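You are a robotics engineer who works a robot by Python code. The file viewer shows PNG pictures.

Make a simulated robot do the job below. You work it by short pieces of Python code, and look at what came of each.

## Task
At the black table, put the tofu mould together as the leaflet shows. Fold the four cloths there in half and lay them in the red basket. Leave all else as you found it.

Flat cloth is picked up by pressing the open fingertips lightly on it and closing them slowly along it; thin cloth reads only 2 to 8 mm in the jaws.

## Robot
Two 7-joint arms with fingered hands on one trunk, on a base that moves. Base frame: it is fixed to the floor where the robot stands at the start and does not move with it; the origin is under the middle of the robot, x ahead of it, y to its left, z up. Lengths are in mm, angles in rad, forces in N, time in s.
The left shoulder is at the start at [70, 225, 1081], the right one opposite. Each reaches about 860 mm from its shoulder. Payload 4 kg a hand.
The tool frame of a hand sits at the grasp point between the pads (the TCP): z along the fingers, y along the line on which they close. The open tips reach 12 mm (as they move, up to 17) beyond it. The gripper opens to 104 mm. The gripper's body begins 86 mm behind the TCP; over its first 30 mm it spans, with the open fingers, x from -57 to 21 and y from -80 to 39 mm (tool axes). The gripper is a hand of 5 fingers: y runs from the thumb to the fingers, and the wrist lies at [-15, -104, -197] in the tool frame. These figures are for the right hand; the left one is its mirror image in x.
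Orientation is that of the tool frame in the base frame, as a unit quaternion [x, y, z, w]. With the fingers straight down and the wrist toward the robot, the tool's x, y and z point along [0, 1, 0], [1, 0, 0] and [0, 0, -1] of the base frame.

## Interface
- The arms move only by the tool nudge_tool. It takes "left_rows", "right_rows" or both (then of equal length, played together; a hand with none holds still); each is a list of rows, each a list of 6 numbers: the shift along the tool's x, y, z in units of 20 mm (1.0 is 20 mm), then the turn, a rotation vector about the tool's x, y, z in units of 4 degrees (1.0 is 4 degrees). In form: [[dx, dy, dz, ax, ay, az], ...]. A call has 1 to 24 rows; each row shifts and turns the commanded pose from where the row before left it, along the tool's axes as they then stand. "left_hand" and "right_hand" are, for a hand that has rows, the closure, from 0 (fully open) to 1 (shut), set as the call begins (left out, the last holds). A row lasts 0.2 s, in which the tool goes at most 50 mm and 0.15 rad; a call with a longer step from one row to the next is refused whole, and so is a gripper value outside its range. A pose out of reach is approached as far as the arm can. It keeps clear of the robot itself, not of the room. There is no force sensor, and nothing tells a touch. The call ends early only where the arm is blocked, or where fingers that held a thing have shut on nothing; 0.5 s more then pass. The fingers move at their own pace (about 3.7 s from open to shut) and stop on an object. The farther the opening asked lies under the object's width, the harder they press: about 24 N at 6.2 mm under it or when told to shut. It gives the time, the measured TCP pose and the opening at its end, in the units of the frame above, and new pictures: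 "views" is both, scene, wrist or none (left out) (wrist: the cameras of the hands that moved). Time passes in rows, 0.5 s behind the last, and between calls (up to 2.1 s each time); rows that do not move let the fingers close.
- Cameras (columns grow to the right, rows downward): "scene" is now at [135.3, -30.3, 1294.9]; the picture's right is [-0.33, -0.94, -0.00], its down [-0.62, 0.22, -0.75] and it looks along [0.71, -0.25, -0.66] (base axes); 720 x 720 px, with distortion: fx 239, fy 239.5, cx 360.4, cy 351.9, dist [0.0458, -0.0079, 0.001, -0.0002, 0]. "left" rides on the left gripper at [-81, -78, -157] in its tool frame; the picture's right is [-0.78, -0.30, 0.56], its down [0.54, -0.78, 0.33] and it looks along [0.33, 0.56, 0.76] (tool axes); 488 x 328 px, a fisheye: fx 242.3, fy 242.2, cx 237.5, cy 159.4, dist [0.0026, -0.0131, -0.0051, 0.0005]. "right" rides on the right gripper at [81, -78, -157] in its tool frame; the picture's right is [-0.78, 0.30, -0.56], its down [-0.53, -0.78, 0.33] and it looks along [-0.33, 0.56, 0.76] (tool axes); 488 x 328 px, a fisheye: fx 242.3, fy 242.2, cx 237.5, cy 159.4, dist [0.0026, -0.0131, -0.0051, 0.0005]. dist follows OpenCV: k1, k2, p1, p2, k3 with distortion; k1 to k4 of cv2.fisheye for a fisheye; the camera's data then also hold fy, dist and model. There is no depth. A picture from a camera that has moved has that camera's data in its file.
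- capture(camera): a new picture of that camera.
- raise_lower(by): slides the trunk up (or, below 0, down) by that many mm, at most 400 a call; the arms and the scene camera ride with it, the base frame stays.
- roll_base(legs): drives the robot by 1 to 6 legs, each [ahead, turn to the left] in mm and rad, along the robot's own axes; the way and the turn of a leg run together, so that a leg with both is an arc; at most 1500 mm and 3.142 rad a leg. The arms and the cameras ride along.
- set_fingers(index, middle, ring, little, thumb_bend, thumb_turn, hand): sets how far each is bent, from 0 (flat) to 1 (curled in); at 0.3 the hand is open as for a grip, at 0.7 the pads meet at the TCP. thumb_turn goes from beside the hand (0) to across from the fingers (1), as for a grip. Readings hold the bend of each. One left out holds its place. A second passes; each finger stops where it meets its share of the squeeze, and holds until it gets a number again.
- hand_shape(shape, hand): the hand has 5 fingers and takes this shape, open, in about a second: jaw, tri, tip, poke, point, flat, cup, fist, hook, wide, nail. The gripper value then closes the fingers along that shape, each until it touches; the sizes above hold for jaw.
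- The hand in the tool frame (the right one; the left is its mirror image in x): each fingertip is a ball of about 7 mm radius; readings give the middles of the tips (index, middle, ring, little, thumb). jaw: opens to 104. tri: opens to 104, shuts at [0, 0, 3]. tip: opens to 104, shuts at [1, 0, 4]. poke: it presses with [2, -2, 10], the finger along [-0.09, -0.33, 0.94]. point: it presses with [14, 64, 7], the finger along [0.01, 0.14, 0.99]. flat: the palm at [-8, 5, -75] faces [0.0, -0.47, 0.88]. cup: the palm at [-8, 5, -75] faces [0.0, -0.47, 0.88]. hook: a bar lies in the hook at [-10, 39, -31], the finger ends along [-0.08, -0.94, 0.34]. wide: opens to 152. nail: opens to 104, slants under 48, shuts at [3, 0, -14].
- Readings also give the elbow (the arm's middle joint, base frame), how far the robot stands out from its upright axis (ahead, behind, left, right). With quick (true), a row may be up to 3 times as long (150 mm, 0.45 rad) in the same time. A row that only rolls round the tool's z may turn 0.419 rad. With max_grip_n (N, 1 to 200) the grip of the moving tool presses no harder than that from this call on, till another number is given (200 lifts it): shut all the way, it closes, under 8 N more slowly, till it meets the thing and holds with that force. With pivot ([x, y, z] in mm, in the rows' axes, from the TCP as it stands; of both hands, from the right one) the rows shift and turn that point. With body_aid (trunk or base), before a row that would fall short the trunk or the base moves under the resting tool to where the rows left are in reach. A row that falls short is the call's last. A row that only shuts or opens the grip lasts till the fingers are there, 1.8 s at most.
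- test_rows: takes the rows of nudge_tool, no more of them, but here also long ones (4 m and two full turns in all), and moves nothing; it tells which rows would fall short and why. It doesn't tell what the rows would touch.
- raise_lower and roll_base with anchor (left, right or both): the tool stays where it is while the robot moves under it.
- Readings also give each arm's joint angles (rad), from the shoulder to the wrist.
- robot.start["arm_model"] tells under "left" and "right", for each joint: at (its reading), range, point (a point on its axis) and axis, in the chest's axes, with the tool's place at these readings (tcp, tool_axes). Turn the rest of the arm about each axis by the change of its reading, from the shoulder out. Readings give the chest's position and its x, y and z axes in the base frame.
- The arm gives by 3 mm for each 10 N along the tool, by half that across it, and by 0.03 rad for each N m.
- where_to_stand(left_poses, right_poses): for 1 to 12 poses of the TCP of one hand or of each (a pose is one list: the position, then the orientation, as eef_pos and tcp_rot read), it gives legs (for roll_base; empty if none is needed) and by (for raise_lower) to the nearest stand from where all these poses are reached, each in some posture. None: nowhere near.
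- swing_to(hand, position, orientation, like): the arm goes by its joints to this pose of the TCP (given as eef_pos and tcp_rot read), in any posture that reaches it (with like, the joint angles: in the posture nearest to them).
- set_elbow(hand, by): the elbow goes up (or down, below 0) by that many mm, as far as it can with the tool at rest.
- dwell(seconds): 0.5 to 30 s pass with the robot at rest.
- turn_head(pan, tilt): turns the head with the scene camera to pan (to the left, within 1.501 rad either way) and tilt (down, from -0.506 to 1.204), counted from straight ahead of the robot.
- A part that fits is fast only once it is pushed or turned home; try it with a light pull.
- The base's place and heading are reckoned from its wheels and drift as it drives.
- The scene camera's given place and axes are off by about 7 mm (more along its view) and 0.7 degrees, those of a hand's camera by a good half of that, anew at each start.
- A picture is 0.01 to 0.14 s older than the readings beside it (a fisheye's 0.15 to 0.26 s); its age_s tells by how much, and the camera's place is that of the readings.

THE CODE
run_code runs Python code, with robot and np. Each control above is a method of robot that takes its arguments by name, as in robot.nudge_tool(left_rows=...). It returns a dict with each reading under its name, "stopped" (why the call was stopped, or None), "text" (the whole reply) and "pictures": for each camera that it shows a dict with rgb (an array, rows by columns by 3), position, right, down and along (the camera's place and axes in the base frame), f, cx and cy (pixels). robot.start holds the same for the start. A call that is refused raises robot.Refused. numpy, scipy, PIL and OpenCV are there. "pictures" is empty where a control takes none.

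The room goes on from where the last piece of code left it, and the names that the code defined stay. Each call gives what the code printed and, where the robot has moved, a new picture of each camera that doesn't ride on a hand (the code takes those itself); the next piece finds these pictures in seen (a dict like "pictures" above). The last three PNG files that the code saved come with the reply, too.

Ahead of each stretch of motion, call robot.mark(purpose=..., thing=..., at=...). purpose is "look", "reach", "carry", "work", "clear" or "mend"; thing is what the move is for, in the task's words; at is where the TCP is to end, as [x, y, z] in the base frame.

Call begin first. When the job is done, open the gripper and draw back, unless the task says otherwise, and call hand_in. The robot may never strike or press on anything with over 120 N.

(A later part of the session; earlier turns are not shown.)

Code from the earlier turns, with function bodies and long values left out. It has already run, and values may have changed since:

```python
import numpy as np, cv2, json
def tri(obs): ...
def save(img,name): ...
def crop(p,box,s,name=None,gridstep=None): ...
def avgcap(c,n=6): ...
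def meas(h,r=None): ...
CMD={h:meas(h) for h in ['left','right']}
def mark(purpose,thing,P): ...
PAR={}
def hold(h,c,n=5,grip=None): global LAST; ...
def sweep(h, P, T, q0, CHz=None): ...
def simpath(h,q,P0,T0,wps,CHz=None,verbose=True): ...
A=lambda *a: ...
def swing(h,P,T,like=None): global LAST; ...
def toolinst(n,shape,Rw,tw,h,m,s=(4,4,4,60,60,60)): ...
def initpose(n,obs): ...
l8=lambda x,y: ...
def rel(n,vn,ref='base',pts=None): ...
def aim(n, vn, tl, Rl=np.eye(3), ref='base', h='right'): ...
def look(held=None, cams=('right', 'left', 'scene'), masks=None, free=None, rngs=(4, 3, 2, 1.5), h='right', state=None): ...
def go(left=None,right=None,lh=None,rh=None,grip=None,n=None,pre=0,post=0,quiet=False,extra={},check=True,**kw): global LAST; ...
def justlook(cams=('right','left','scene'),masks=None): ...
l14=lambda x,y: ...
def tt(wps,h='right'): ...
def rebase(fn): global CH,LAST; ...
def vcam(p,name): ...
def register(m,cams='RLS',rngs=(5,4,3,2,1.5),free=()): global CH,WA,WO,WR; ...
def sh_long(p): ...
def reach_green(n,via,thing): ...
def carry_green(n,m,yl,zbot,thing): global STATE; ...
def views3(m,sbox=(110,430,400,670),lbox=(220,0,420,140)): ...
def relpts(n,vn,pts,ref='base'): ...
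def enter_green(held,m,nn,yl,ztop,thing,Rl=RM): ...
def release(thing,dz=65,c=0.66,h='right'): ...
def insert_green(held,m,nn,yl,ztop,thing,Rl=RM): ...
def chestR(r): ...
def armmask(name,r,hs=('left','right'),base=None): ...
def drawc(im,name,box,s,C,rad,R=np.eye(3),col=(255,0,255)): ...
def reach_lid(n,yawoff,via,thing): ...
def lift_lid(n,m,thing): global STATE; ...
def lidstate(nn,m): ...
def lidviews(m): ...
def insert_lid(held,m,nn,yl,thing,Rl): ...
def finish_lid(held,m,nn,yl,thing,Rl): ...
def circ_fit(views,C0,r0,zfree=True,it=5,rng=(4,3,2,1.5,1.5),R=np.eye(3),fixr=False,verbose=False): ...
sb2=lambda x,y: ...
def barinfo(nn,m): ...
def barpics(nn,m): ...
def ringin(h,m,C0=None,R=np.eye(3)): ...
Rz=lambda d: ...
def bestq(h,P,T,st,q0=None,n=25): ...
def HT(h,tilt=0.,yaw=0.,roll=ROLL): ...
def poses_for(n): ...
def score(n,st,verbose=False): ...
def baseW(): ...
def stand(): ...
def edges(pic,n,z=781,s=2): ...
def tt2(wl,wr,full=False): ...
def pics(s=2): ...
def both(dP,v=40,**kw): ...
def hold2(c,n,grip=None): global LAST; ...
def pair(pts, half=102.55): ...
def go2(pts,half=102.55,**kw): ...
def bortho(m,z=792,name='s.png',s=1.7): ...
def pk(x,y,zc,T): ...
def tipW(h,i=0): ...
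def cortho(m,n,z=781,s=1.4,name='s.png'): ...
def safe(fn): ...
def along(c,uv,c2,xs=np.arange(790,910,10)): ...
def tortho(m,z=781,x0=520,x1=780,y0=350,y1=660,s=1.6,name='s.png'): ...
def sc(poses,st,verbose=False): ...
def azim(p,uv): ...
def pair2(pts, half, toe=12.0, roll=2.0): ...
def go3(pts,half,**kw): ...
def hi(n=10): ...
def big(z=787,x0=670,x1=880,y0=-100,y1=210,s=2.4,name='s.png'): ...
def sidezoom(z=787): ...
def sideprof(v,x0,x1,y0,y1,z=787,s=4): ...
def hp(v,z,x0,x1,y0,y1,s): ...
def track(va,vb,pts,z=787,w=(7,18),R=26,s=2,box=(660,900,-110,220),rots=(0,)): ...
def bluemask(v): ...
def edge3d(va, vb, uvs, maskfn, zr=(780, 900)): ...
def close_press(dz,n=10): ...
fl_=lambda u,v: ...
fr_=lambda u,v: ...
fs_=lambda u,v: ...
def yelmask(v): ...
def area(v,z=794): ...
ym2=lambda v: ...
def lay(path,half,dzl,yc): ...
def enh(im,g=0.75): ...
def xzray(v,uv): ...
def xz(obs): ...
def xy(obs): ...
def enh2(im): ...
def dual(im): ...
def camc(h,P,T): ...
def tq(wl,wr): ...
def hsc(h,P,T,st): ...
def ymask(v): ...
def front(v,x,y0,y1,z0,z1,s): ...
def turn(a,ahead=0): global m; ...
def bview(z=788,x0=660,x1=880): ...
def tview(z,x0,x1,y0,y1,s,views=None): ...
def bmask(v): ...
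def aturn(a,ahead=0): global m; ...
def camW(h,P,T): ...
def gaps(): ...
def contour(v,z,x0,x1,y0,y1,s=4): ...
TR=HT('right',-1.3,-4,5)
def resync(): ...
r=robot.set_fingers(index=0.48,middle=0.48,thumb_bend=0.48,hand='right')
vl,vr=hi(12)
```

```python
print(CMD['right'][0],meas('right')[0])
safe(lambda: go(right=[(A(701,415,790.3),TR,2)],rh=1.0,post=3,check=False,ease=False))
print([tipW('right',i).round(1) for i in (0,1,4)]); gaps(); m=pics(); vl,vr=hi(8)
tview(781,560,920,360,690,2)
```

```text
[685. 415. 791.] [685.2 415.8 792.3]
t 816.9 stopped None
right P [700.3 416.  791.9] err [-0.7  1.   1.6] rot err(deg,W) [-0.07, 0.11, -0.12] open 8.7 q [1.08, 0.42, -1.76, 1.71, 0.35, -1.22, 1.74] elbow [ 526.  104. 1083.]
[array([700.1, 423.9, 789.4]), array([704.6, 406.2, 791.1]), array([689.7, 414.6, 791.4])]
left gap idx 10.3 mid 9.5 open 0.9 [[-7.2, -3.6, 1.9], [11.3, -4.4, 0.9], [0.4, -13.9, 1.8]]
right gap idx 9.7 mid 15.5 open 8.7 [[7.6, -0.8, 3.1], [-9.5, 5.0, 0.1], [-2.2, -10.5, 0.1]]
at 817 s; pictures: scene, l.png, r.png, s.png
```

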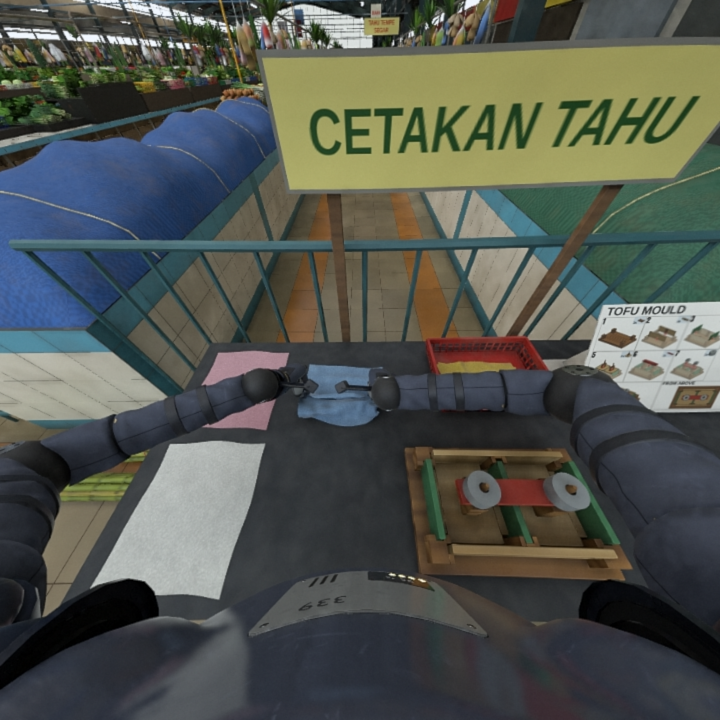

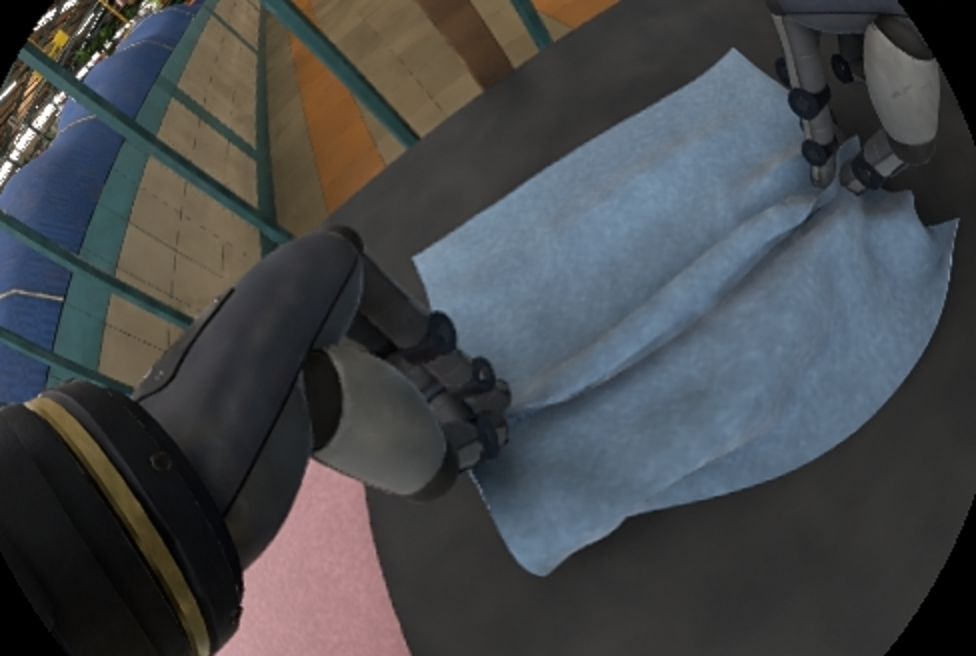

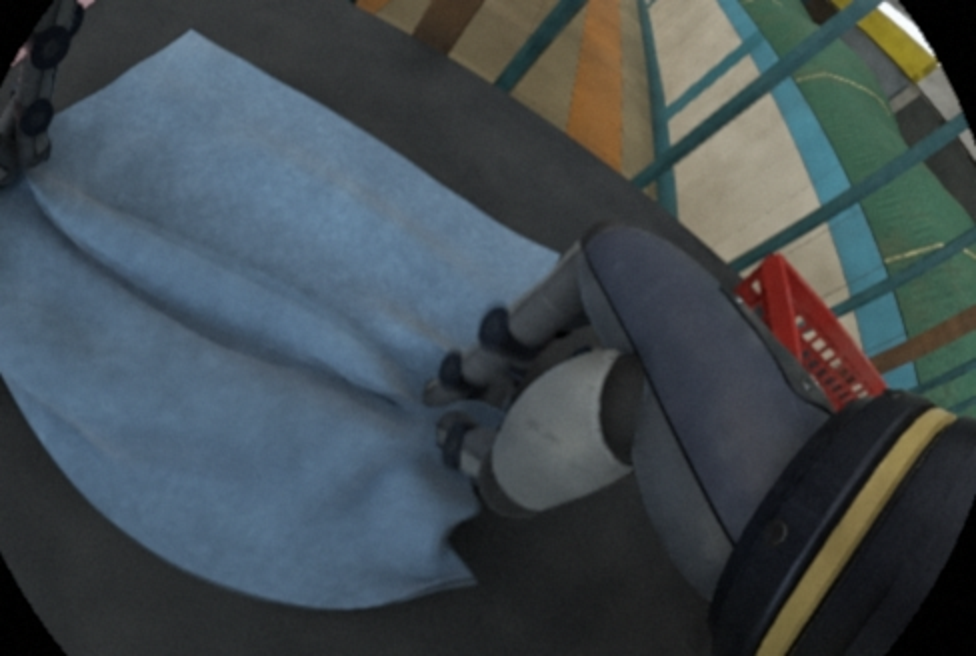

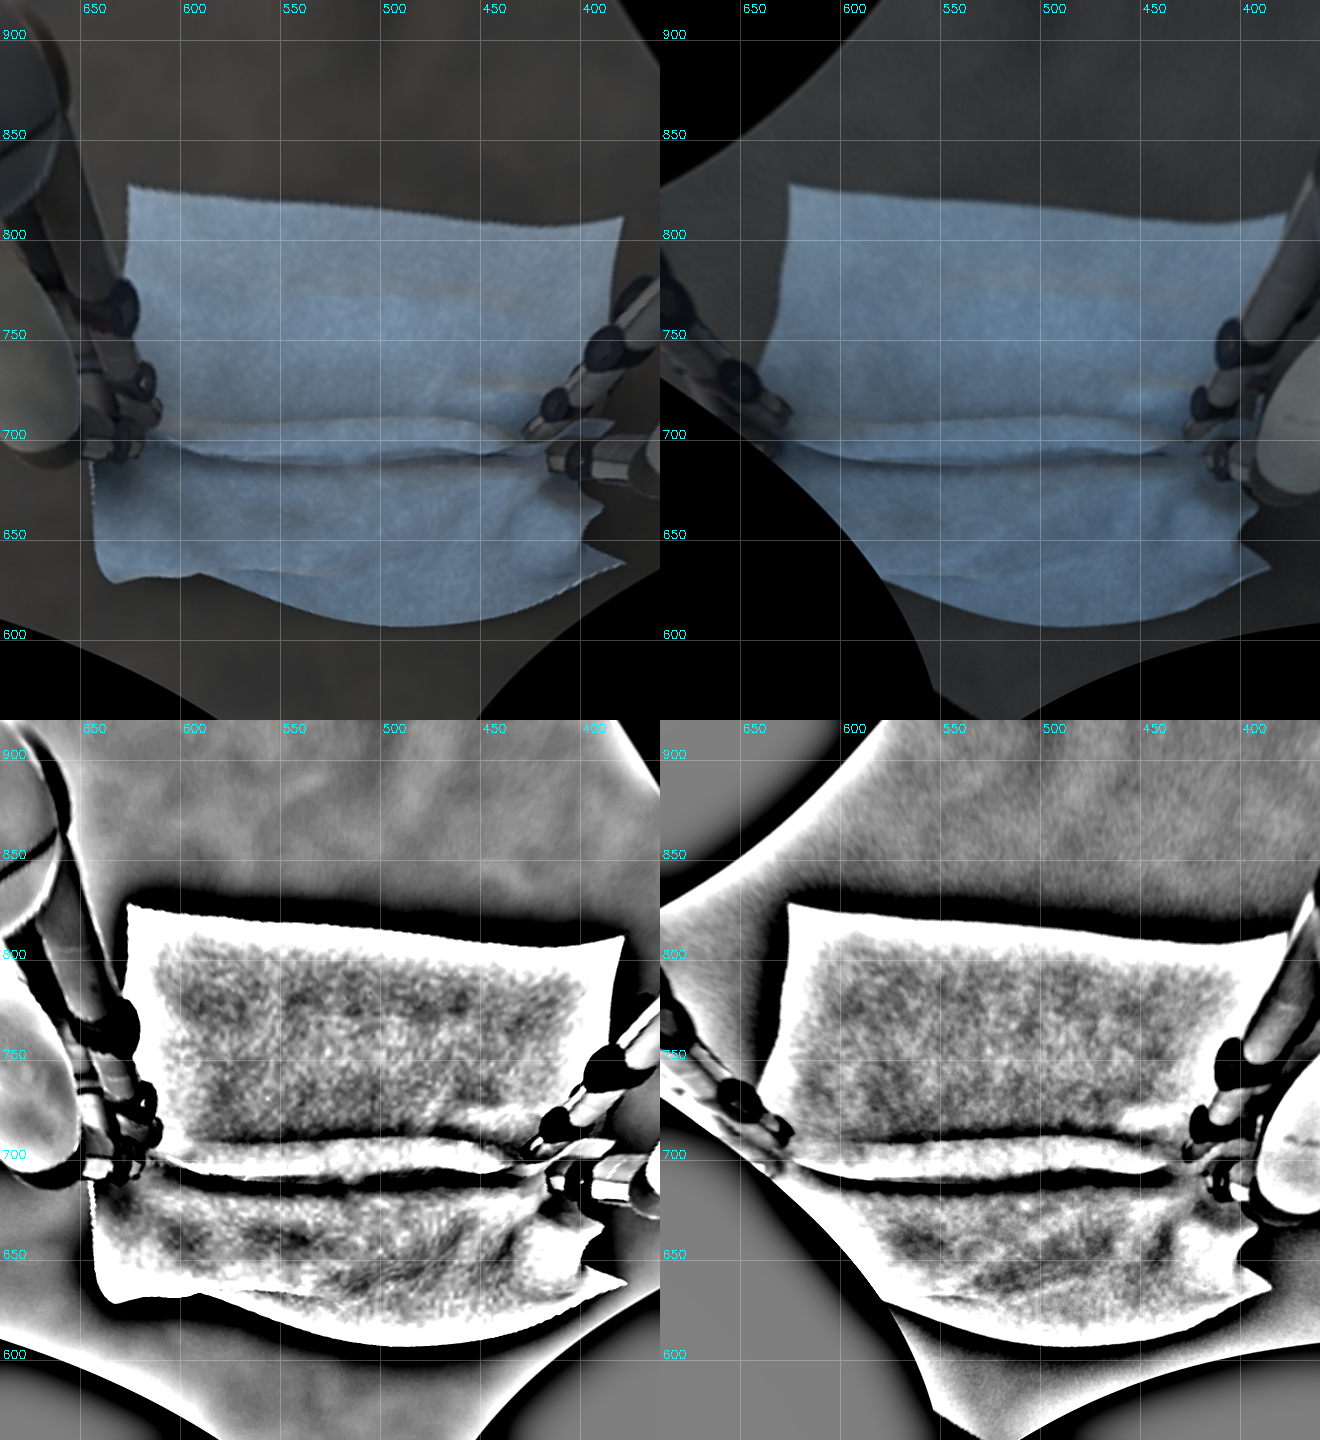

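```python
resync()
mark('carry','blue cloth',A(765,510,1010))
wl=[(A(702,615,850),HT('left',-3,-4,5.5),10)]; wr=[(A(701,417,830),HT('right',-3,-2,5.5),10)]
a,b=lay([(715,910,-14,0,0,6.5,20),(765,1010,-36,0,0,6.5,20)],98,16,512)
wl+=a; wr+=b
t=tq(wl,wr); print(t)
r=safe(lambda: go(left=wl,right=wr,post=2))
gaps(); m=pics(); vl,vr=hi(8)
save(np.hstack([front(v,768,360,680,830,1060,2.4) for v in (vl,vr)]),'s.png')
```

```text
every row is in reach
t 820.9 stopped None
left P [ 765.2  609.4 1018.4] err [ 0.2 -0.6  0.4] rot err(deg,W) [0.03, -0.21, 0.03] open 0.0 q [0.8, 0.91, -1.1, 2.18, -0.07, -1.11, 1.38] elbow [ 421.  920. 1088.]
right P [ 765.6  412.7 1000.5] err [ 0.6 -1.3 -1.5] rot err(deg,W) [-0.01, 0.3, 0.16] open 2.3 q [1.31, 0.53, -1.73, 2.02, -0.06, -1.4, 1.78] elbow [ 538.   71. 1152.]
left gap idx 10.3 mid 9.2 open 0.0 [[-7.2, -3.6, 1.9], [11.1, -4.7, 0.6], [0.4, -13.9, 1.8]]
right gap idx 9.0 mid 13.5 open 2.3 [[7.6, -0.8, 3.1], [-7.4, 3.7, 0.9], [-1.7, -9.8, 0.9]]
at 822 s; pictures: scene, l.png, r.png, s.png
```

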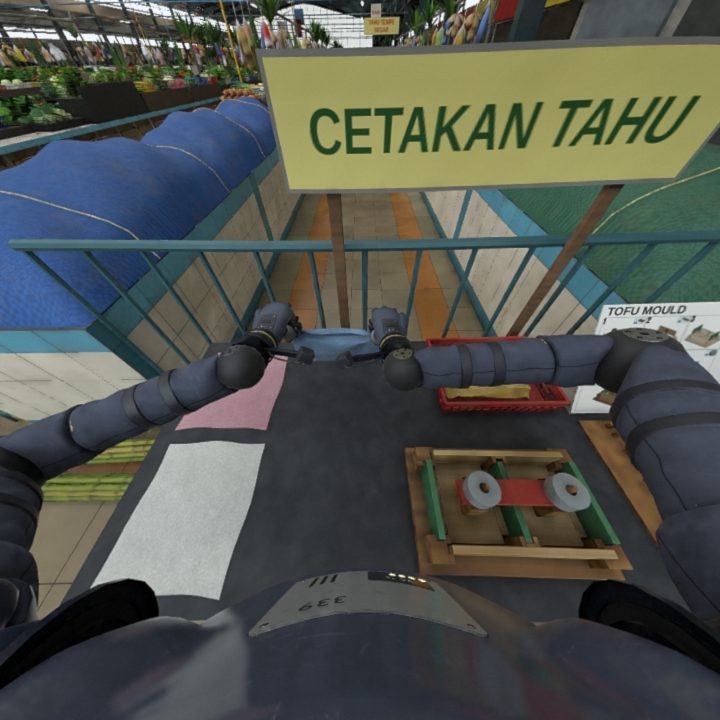

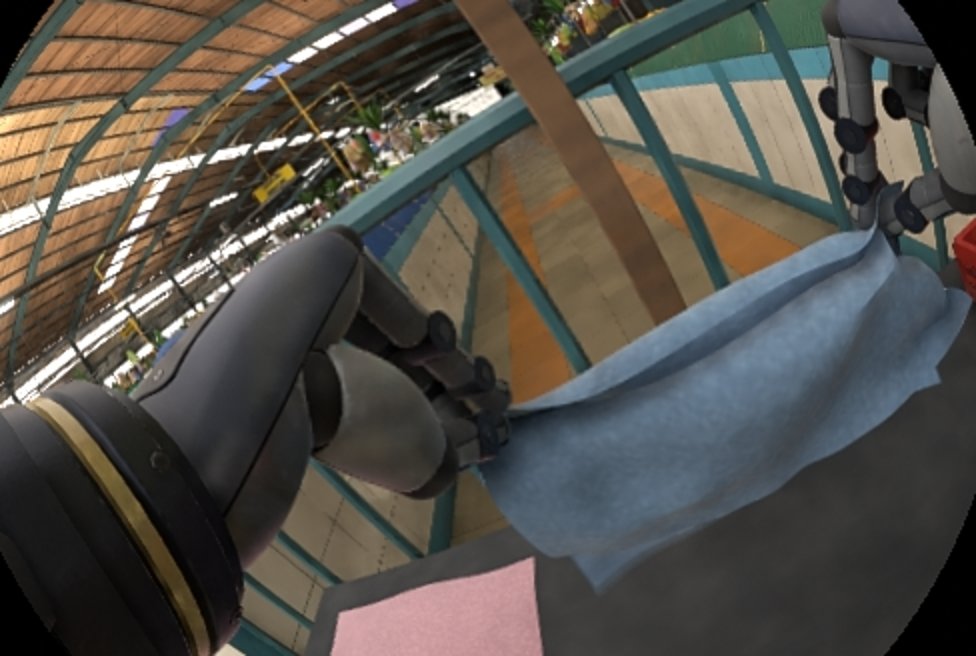

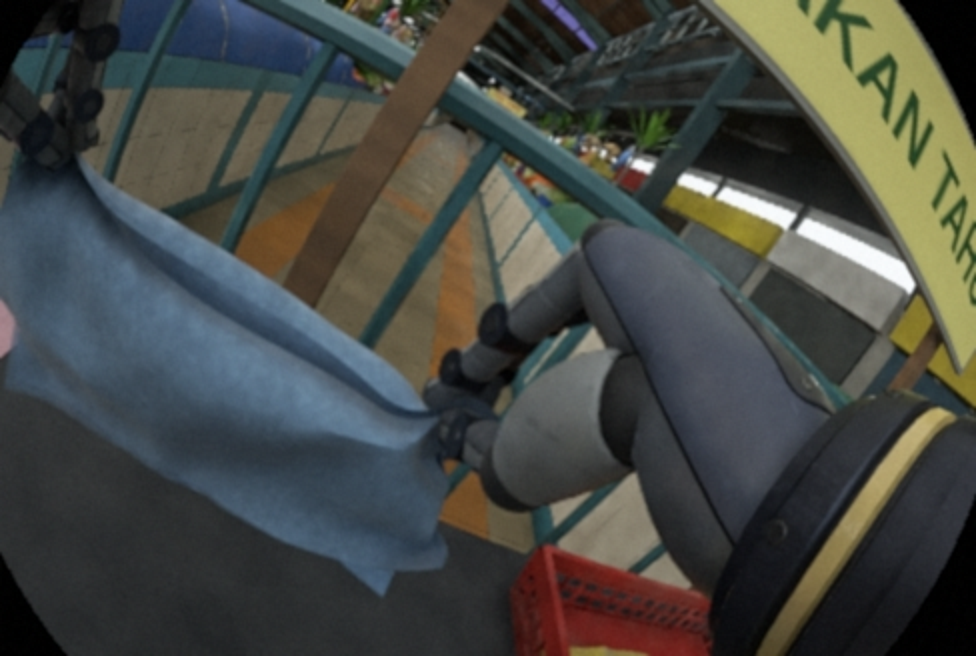

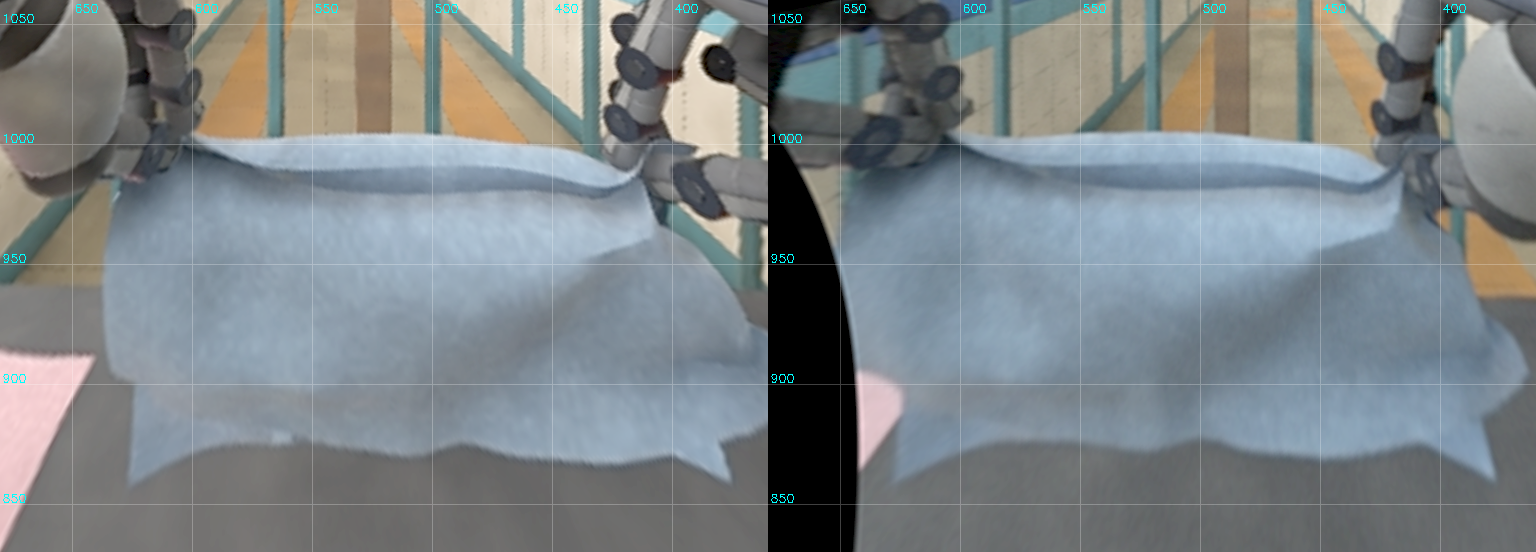

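```python
vl,vr=hi(24)
print('B',tri([(vl,(598/2,594/2)),(vr,(8/2,385/2))])[0],'R',tri([(vl,(940/2,381/2)),(vr,(384/2,595/2))])[0],'D',tri([(vl,(970/2,298/2)),(vr,(445/2,563/2))]))
a=np.hstack([enh(np.array(crop(vl,(225,190,385,320),5)),0.5),enh(np.array(crop(vr,(0,80,160,210),5)),0.5)])
b=np.hstack([enh(np.array(crop(vl,(328,90,488,220),5)),0.5),enh(np.array(crop(vr,(100,190,260,320),5)),0.5)])
save(np.vstack([a,b]),'s.png')
p,_=avgcap('scene',16); vs=dict(vcam(PAR,'S'+m)); vs['rgb']=p['rgb']
save(crop(vs,(270,300,410,400),7),'l.png')
```

```text
B [760.2 624.6 861.4] R [768.9 374.2 858.4] D (array([728.6, 389.3, 951.1]), [array([-0.4, -0.9]), array([-0.5,  1. ])])
at 822 s; pictures: s.png, l.png
```

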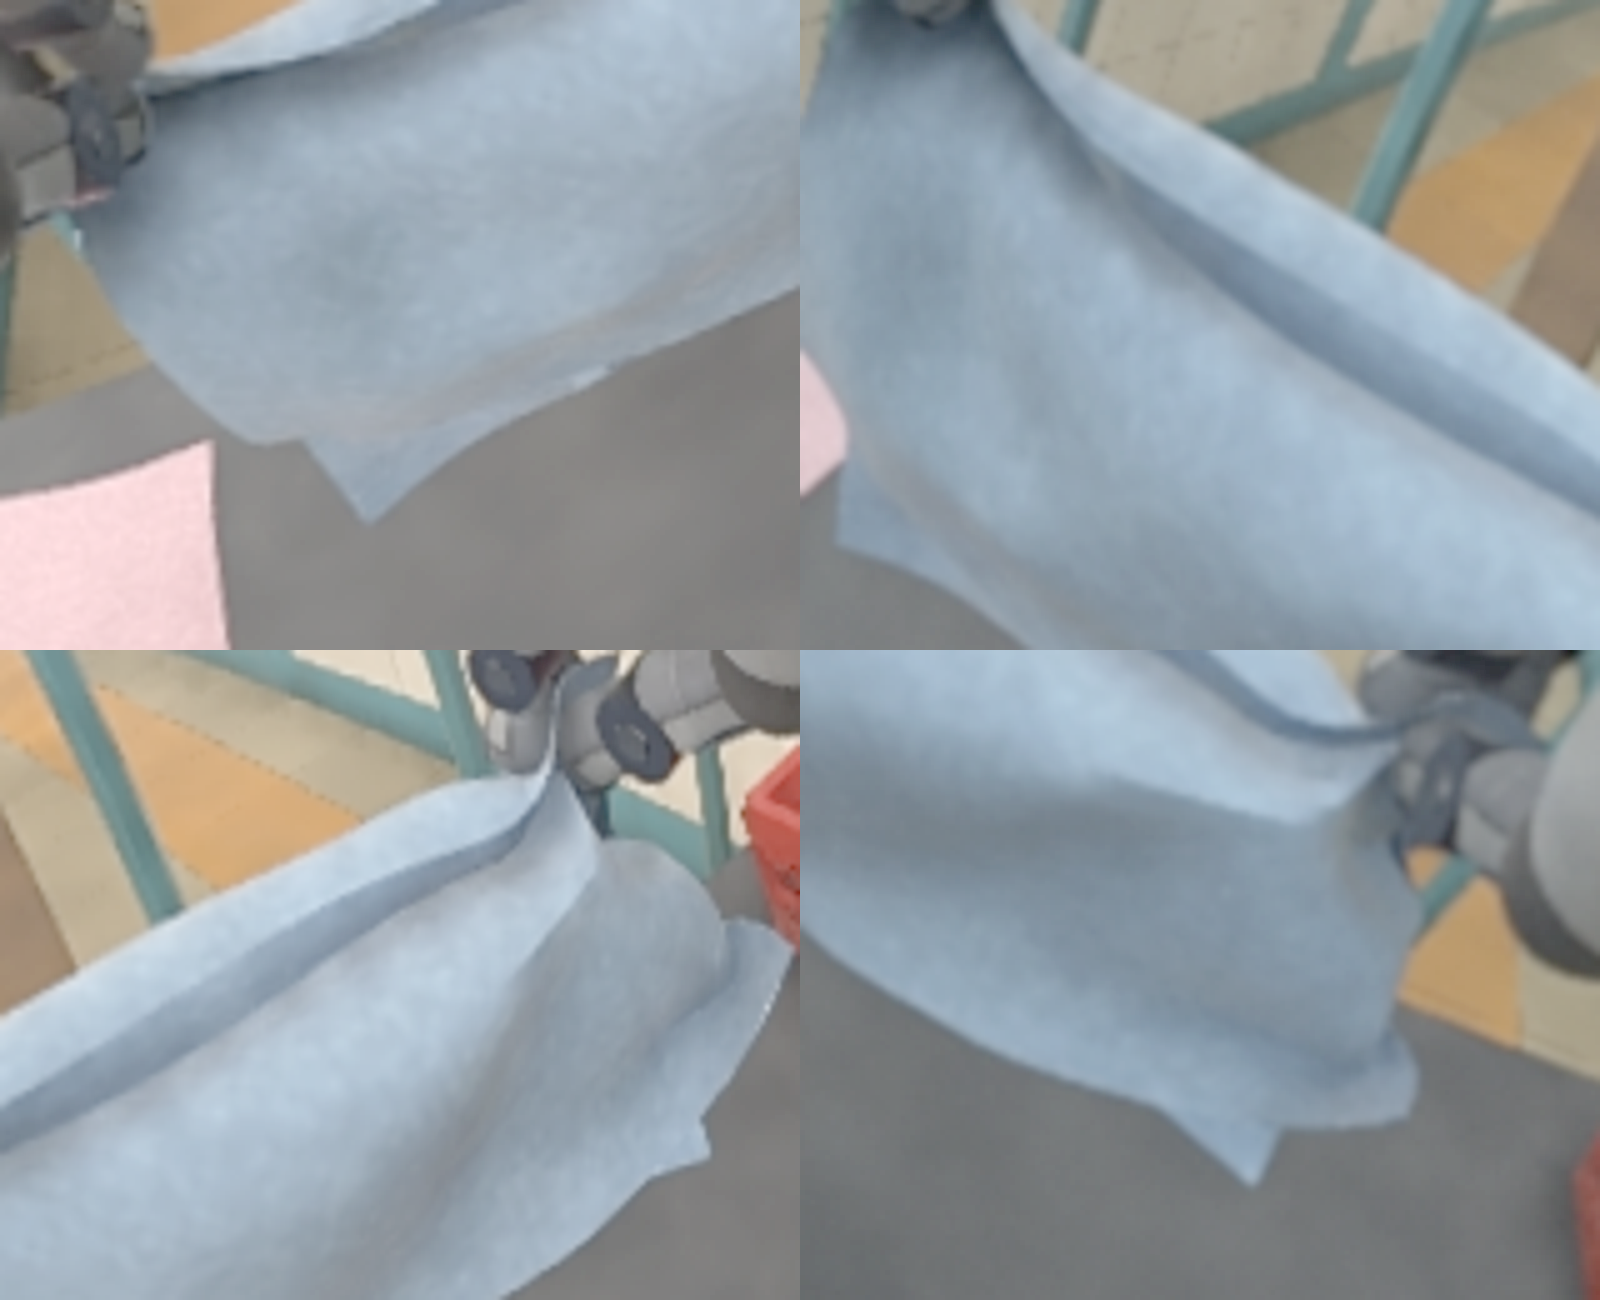

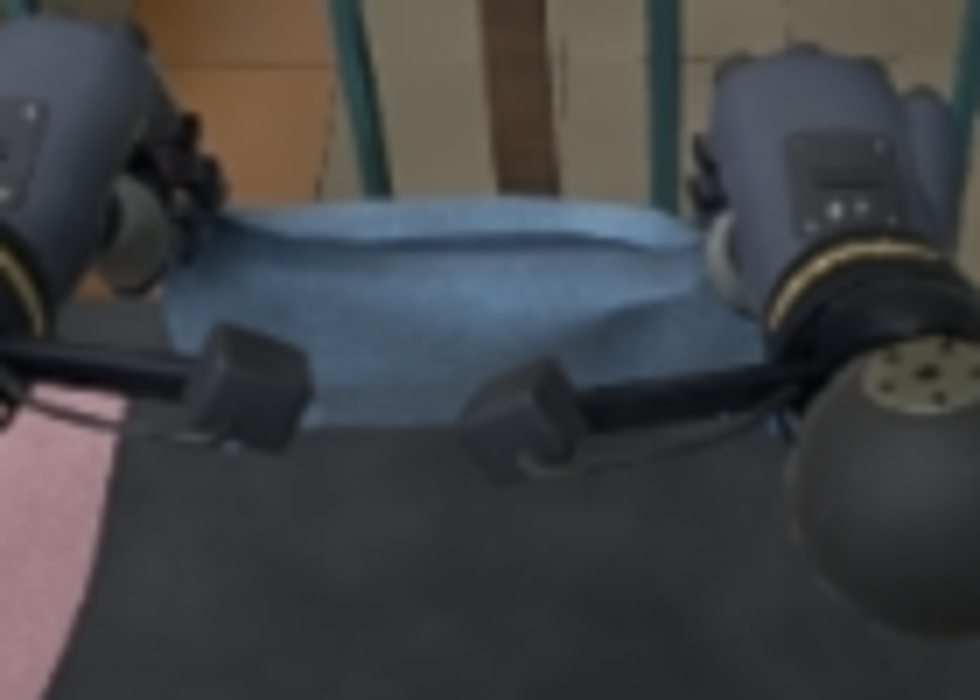

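```python
print(vs['position'] if 'position' in vs else vs.keys())
print('B',tri([(vl,(598/2,594/2)),(vr,(8/2,385/2)),(vs,(303,363.9))]))
print('D',tri([(vl,(970/2,298/2)),(vr,(445/2,563/2)),(vs,(380.7,361.4))]))
for x in (735,750,765,780):
    save(np.hstack([front(v,x,360,680,830,1060,1.6) for v in (vl,vr,vs)]),'t%d.png'%x)
from PIL import Image
save(np.vstack([np.array(Image.open('t%d.png'%x)) for x in (735,750,765,780)]),'s.png')
```

```text
[ 323.2  443.8 1428.8]
B (array([755.8, 620.1, 869.8]), [array([ 1.6, -0.5]), array([ 0.4, -1.9]), array([-0.4,  0.6])])
D (array([714.4, 396.9, 956.3]), [array([5.2, 4.9]), array([-6. ,  9.1]), array([-0.2, -5.8])])
at 822 s; pictures: t765.png, t780.png, s.png
```

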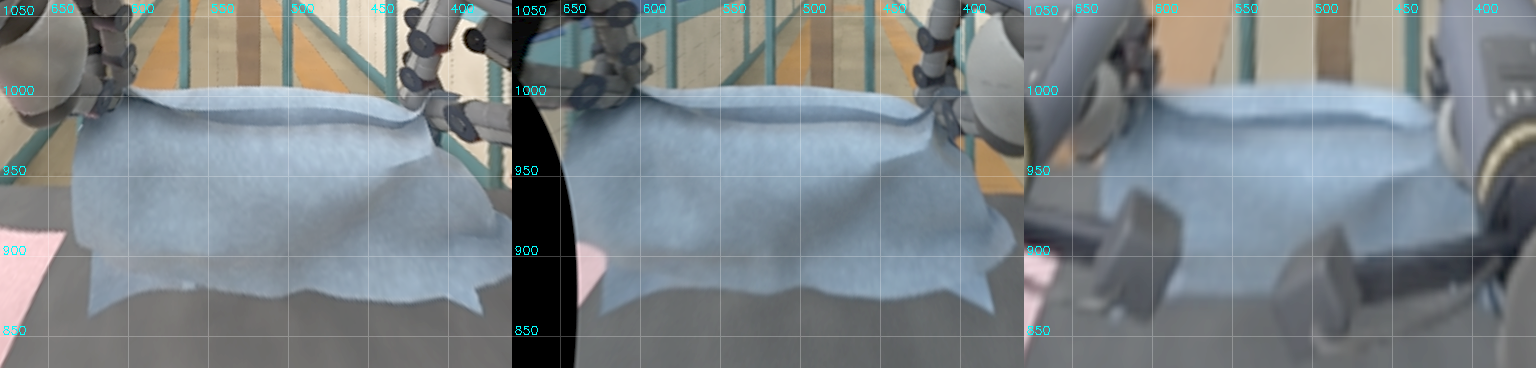

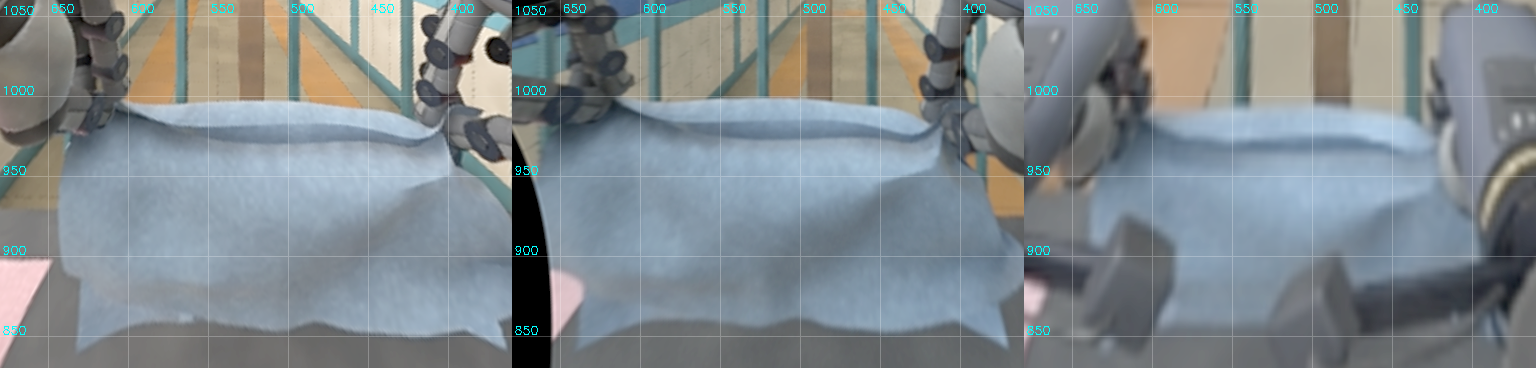

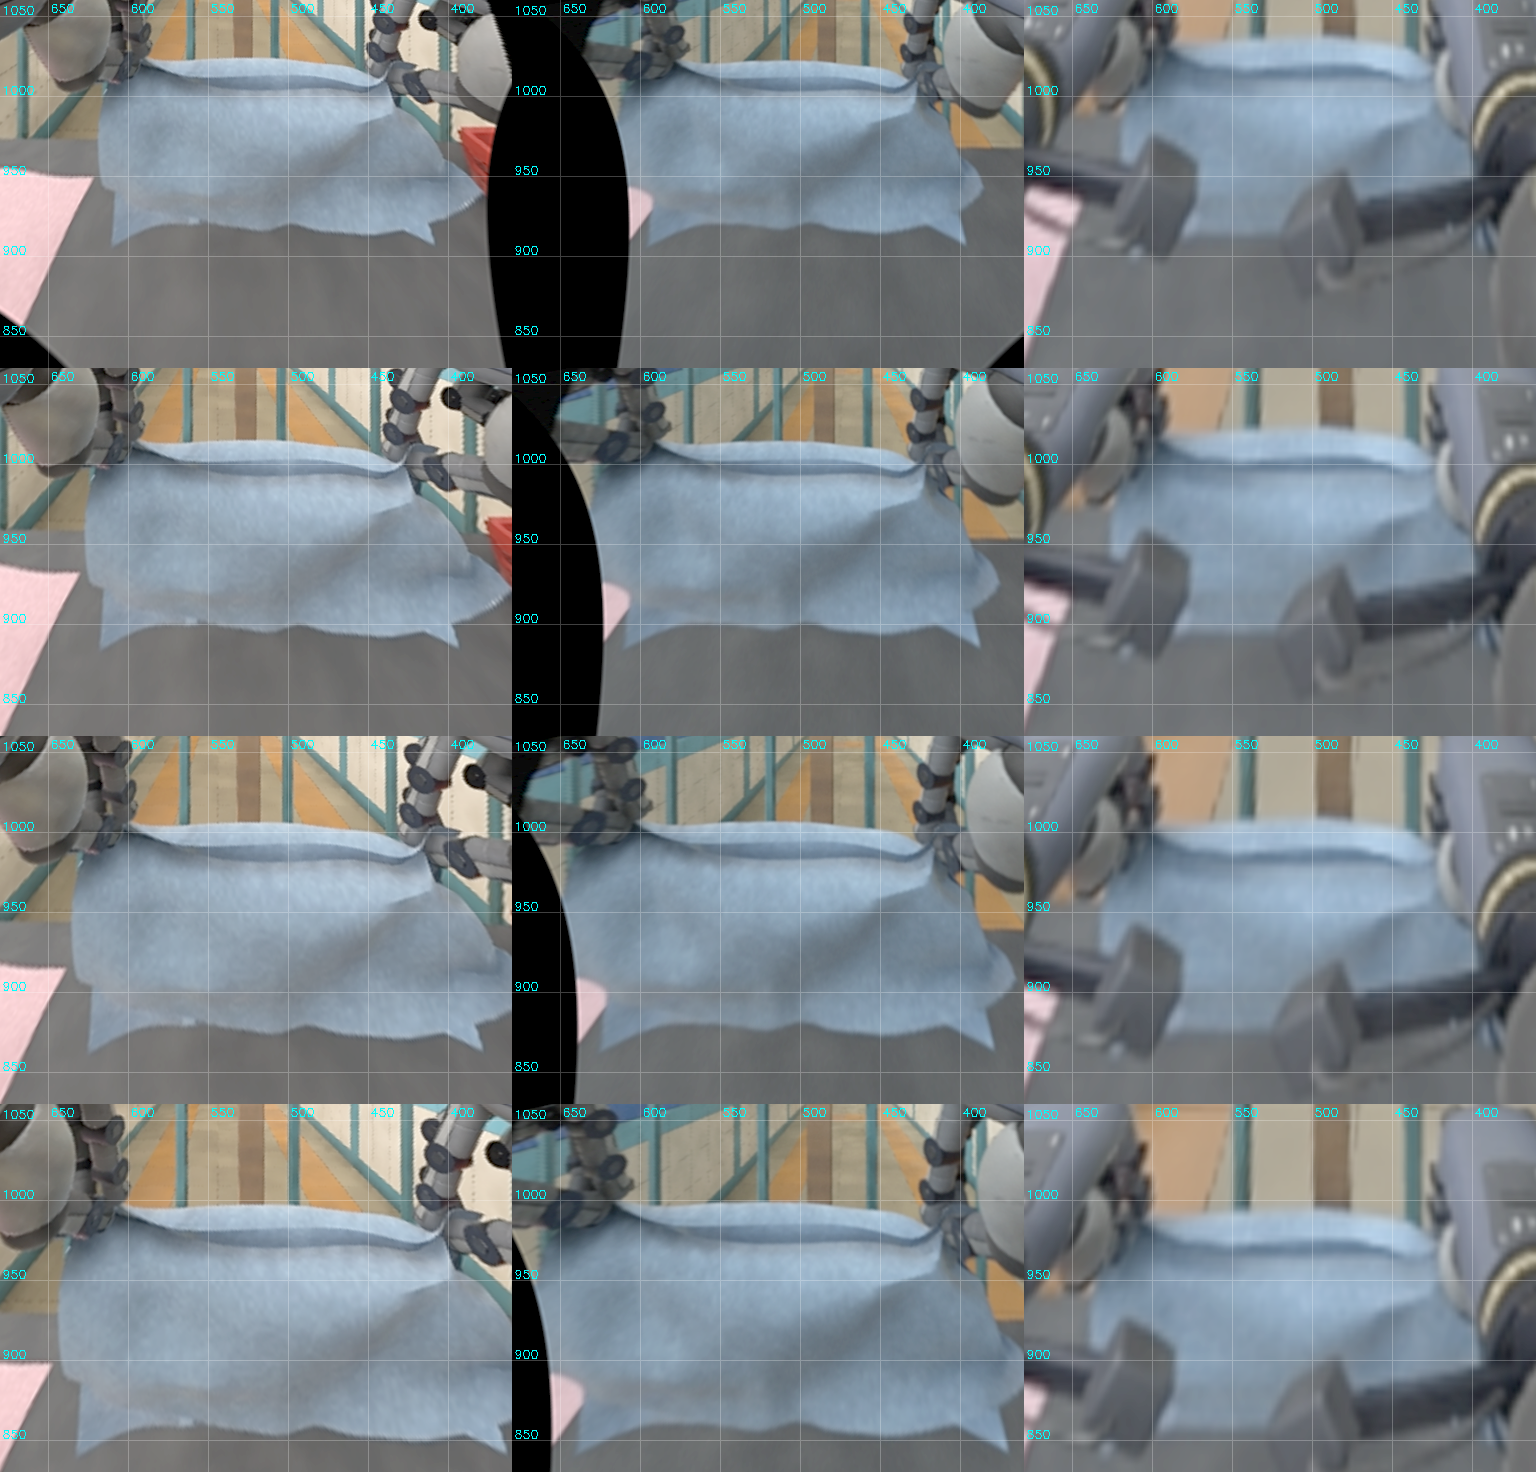

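```python
yc=512; half=98
pl=[(865,1005,-36,22),(880,960,-34,18),(872,932,-32,14),(826,884,-24,18),(772,830,-15,18),(730,804,-10,16),(632,800,-9,20)]
pr=[(865,990,-36,22),(880,947,-34,18),(872,920,-32,14),(830,876,-24,18),(780,825,-15,18),(742,803,-10,16),(644,799,-9,20)]
wl=[(A(x,yc+half,z),HT('left',t,0,6.5),v) for x,z,t,v in pl]
wr=[(A(x,yc-half,z),HT('right',t,0,6.5),v) for x,z,t,v in pr]
t=tq(wl,wr); print(t)
if 'every' in t:
    mark('mend','blue cloth',A(638,512,800))
    r=safe(lambda: go(left=wl,right=wr,post=1))
    gaps(); m=pics(); vl,vr=hi(8)
    tview(783,580,860,350,680,2.2)
```

```text
every row is in reach
t 828.1 stopped None
left P [631.9 610.  799.9] err [-0.1  0.  -0.1] rot err(deg,W) [-0.02, -0.14, -0.06] open 0.0 q [0.52, 0.92, -1.29, 2.1, -0.05, -1.07, 1.5] elbow [ 370.  921. 1048.]
right P [644.7 413.6 797.7] err [ 0.7 -0.4 -1.3] rot err(deg,W) [0.25, 0.12, 0.02] open 2.9 q [1.02, 0.49, -1.85, 1.94, 0.06, -1.31, 1.88] elbow [ 506.   81. 1071.]
left gap idx 9.8 mid 8.7 open 0.0 [[-7.2, -3.6, 1.9], [11.1, -4.7, 0.6], [-1.4, -13.4, 1.1]]
right gap idx 8.0 mid 11.4 open 2.9 [[7.6, -0.8, 3.1], [-11.9, 2.6, 0.8], [-4.0, -8.8, 0.7]]
at 828 s; pictures: scene, l.png, r.png, s.png
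```

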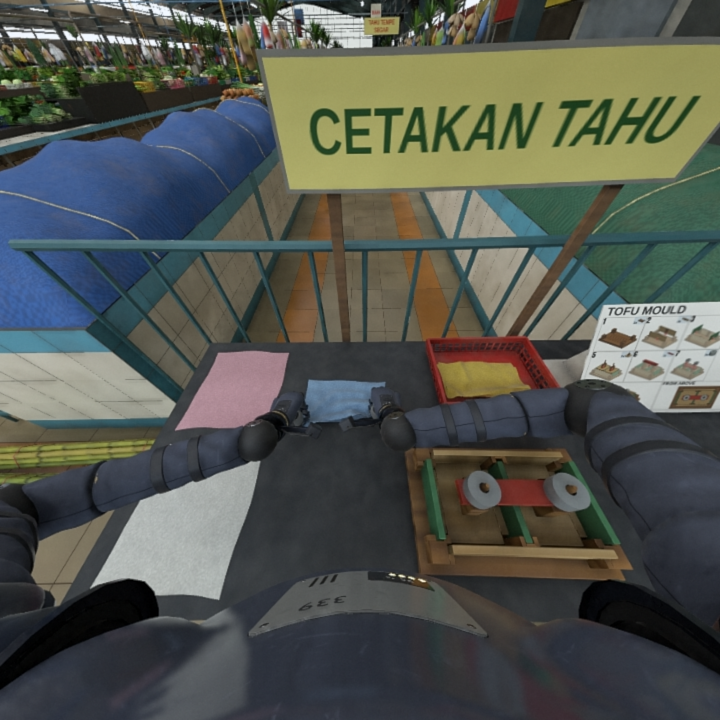

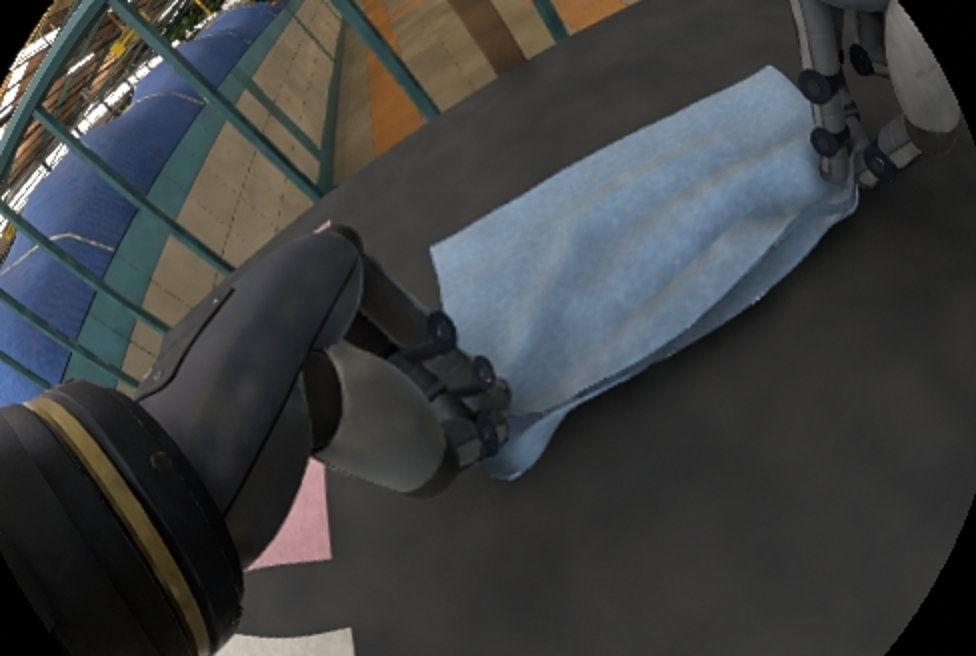

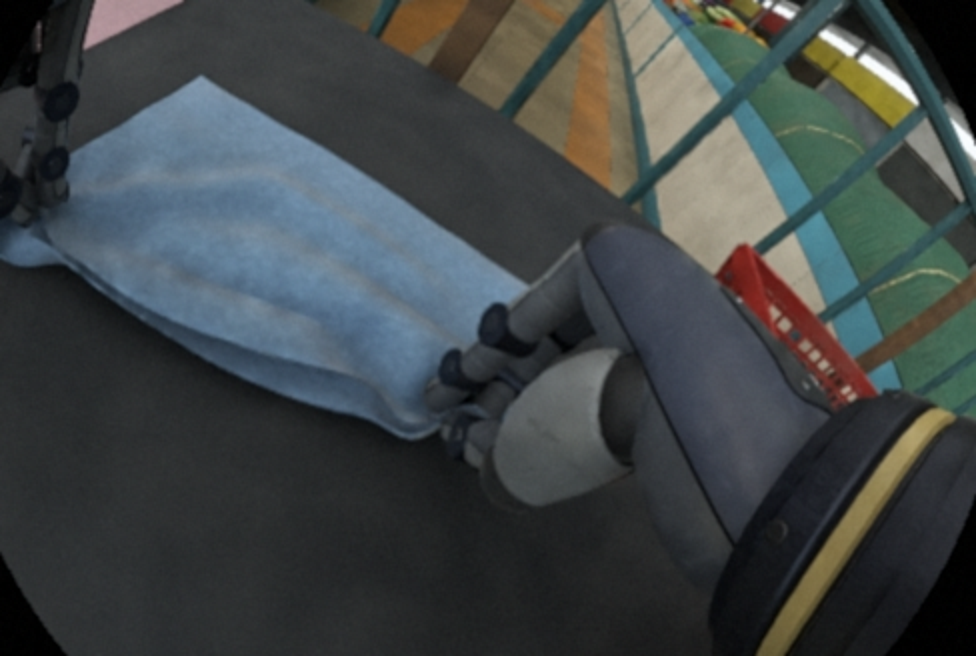

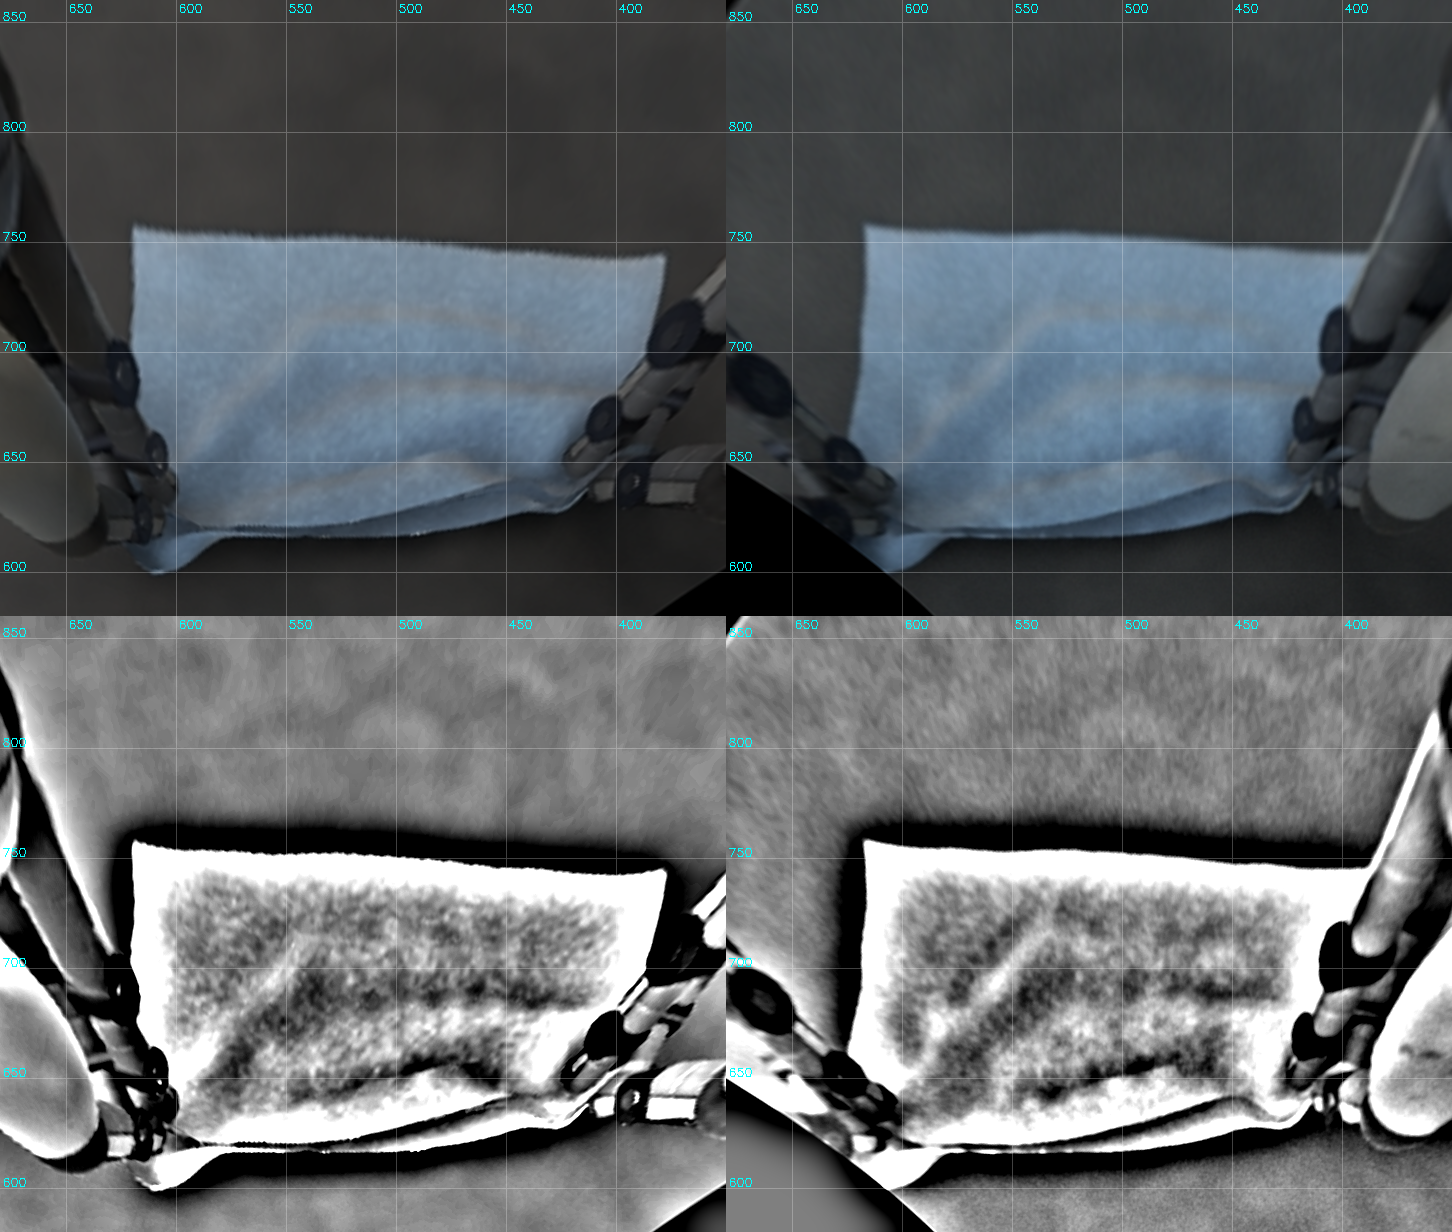

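```python
wl,wr=lay([(680,850,-16,0,0,6.5,18),(745,930,-34,0,0,6.5,22),(810,1000,-58,0,0,6.5,22)],100,22,512)
t=tq(wl,wr); print(t)
if 'every' in t:
    mark('carry','blue cloth',A(810,512,1000))
    r=safe(lambda: go(left=wl,right=wr,post=2))
    gaps(); m=pics(); vl,vr=hi(12)
    print(vl['position'],vr['position'])
    save(np.hstack([front(v,805,360,680,830,1060,2.4) for v in (vl,vr)]),'s.png')
```

```text
every row is in reach
t 831.9 stopped None
left P [ 810.1  611.2 1010.5] err [ 0.1 -0.8 -0.5] rot err(deg,W) [0.05, 0.04, -0.29] open 0.0 q [0.64, 0.82, -1.09, 1.95, -0.78, -0.9, 1.74] elbow [ 407.  899. 1046.]
right P [810.6 411.  987.9] err [ 0.6 -1.  -1.1] rot err(deg,W) [0.07, -0.02, 0.2] open 2.9 q [1.21, 0.46, -1.86, 1.78, -0.6, -1.4, 2.01] elbow [ 535.   90. 1118.]
left gap idx 11.0 mid 10.8 open 0.0 [[-6.6, -3.9, 1.7], [9.5, -4.1, 2.7], [-0.2, -14.9, 1.7]]
right gap idx 8.0 mid 11.4 open 2.9 [[7.6, -0.8, 3.1], [-12.6, 2.6, 0.5], [-4.0, -8.8, 0.7]]
[ 623.6  546.7 1029.8] [ 632.3  468.8 1009.9]
at 832 s; pictures: scene, l.png, r.png, s.png
```

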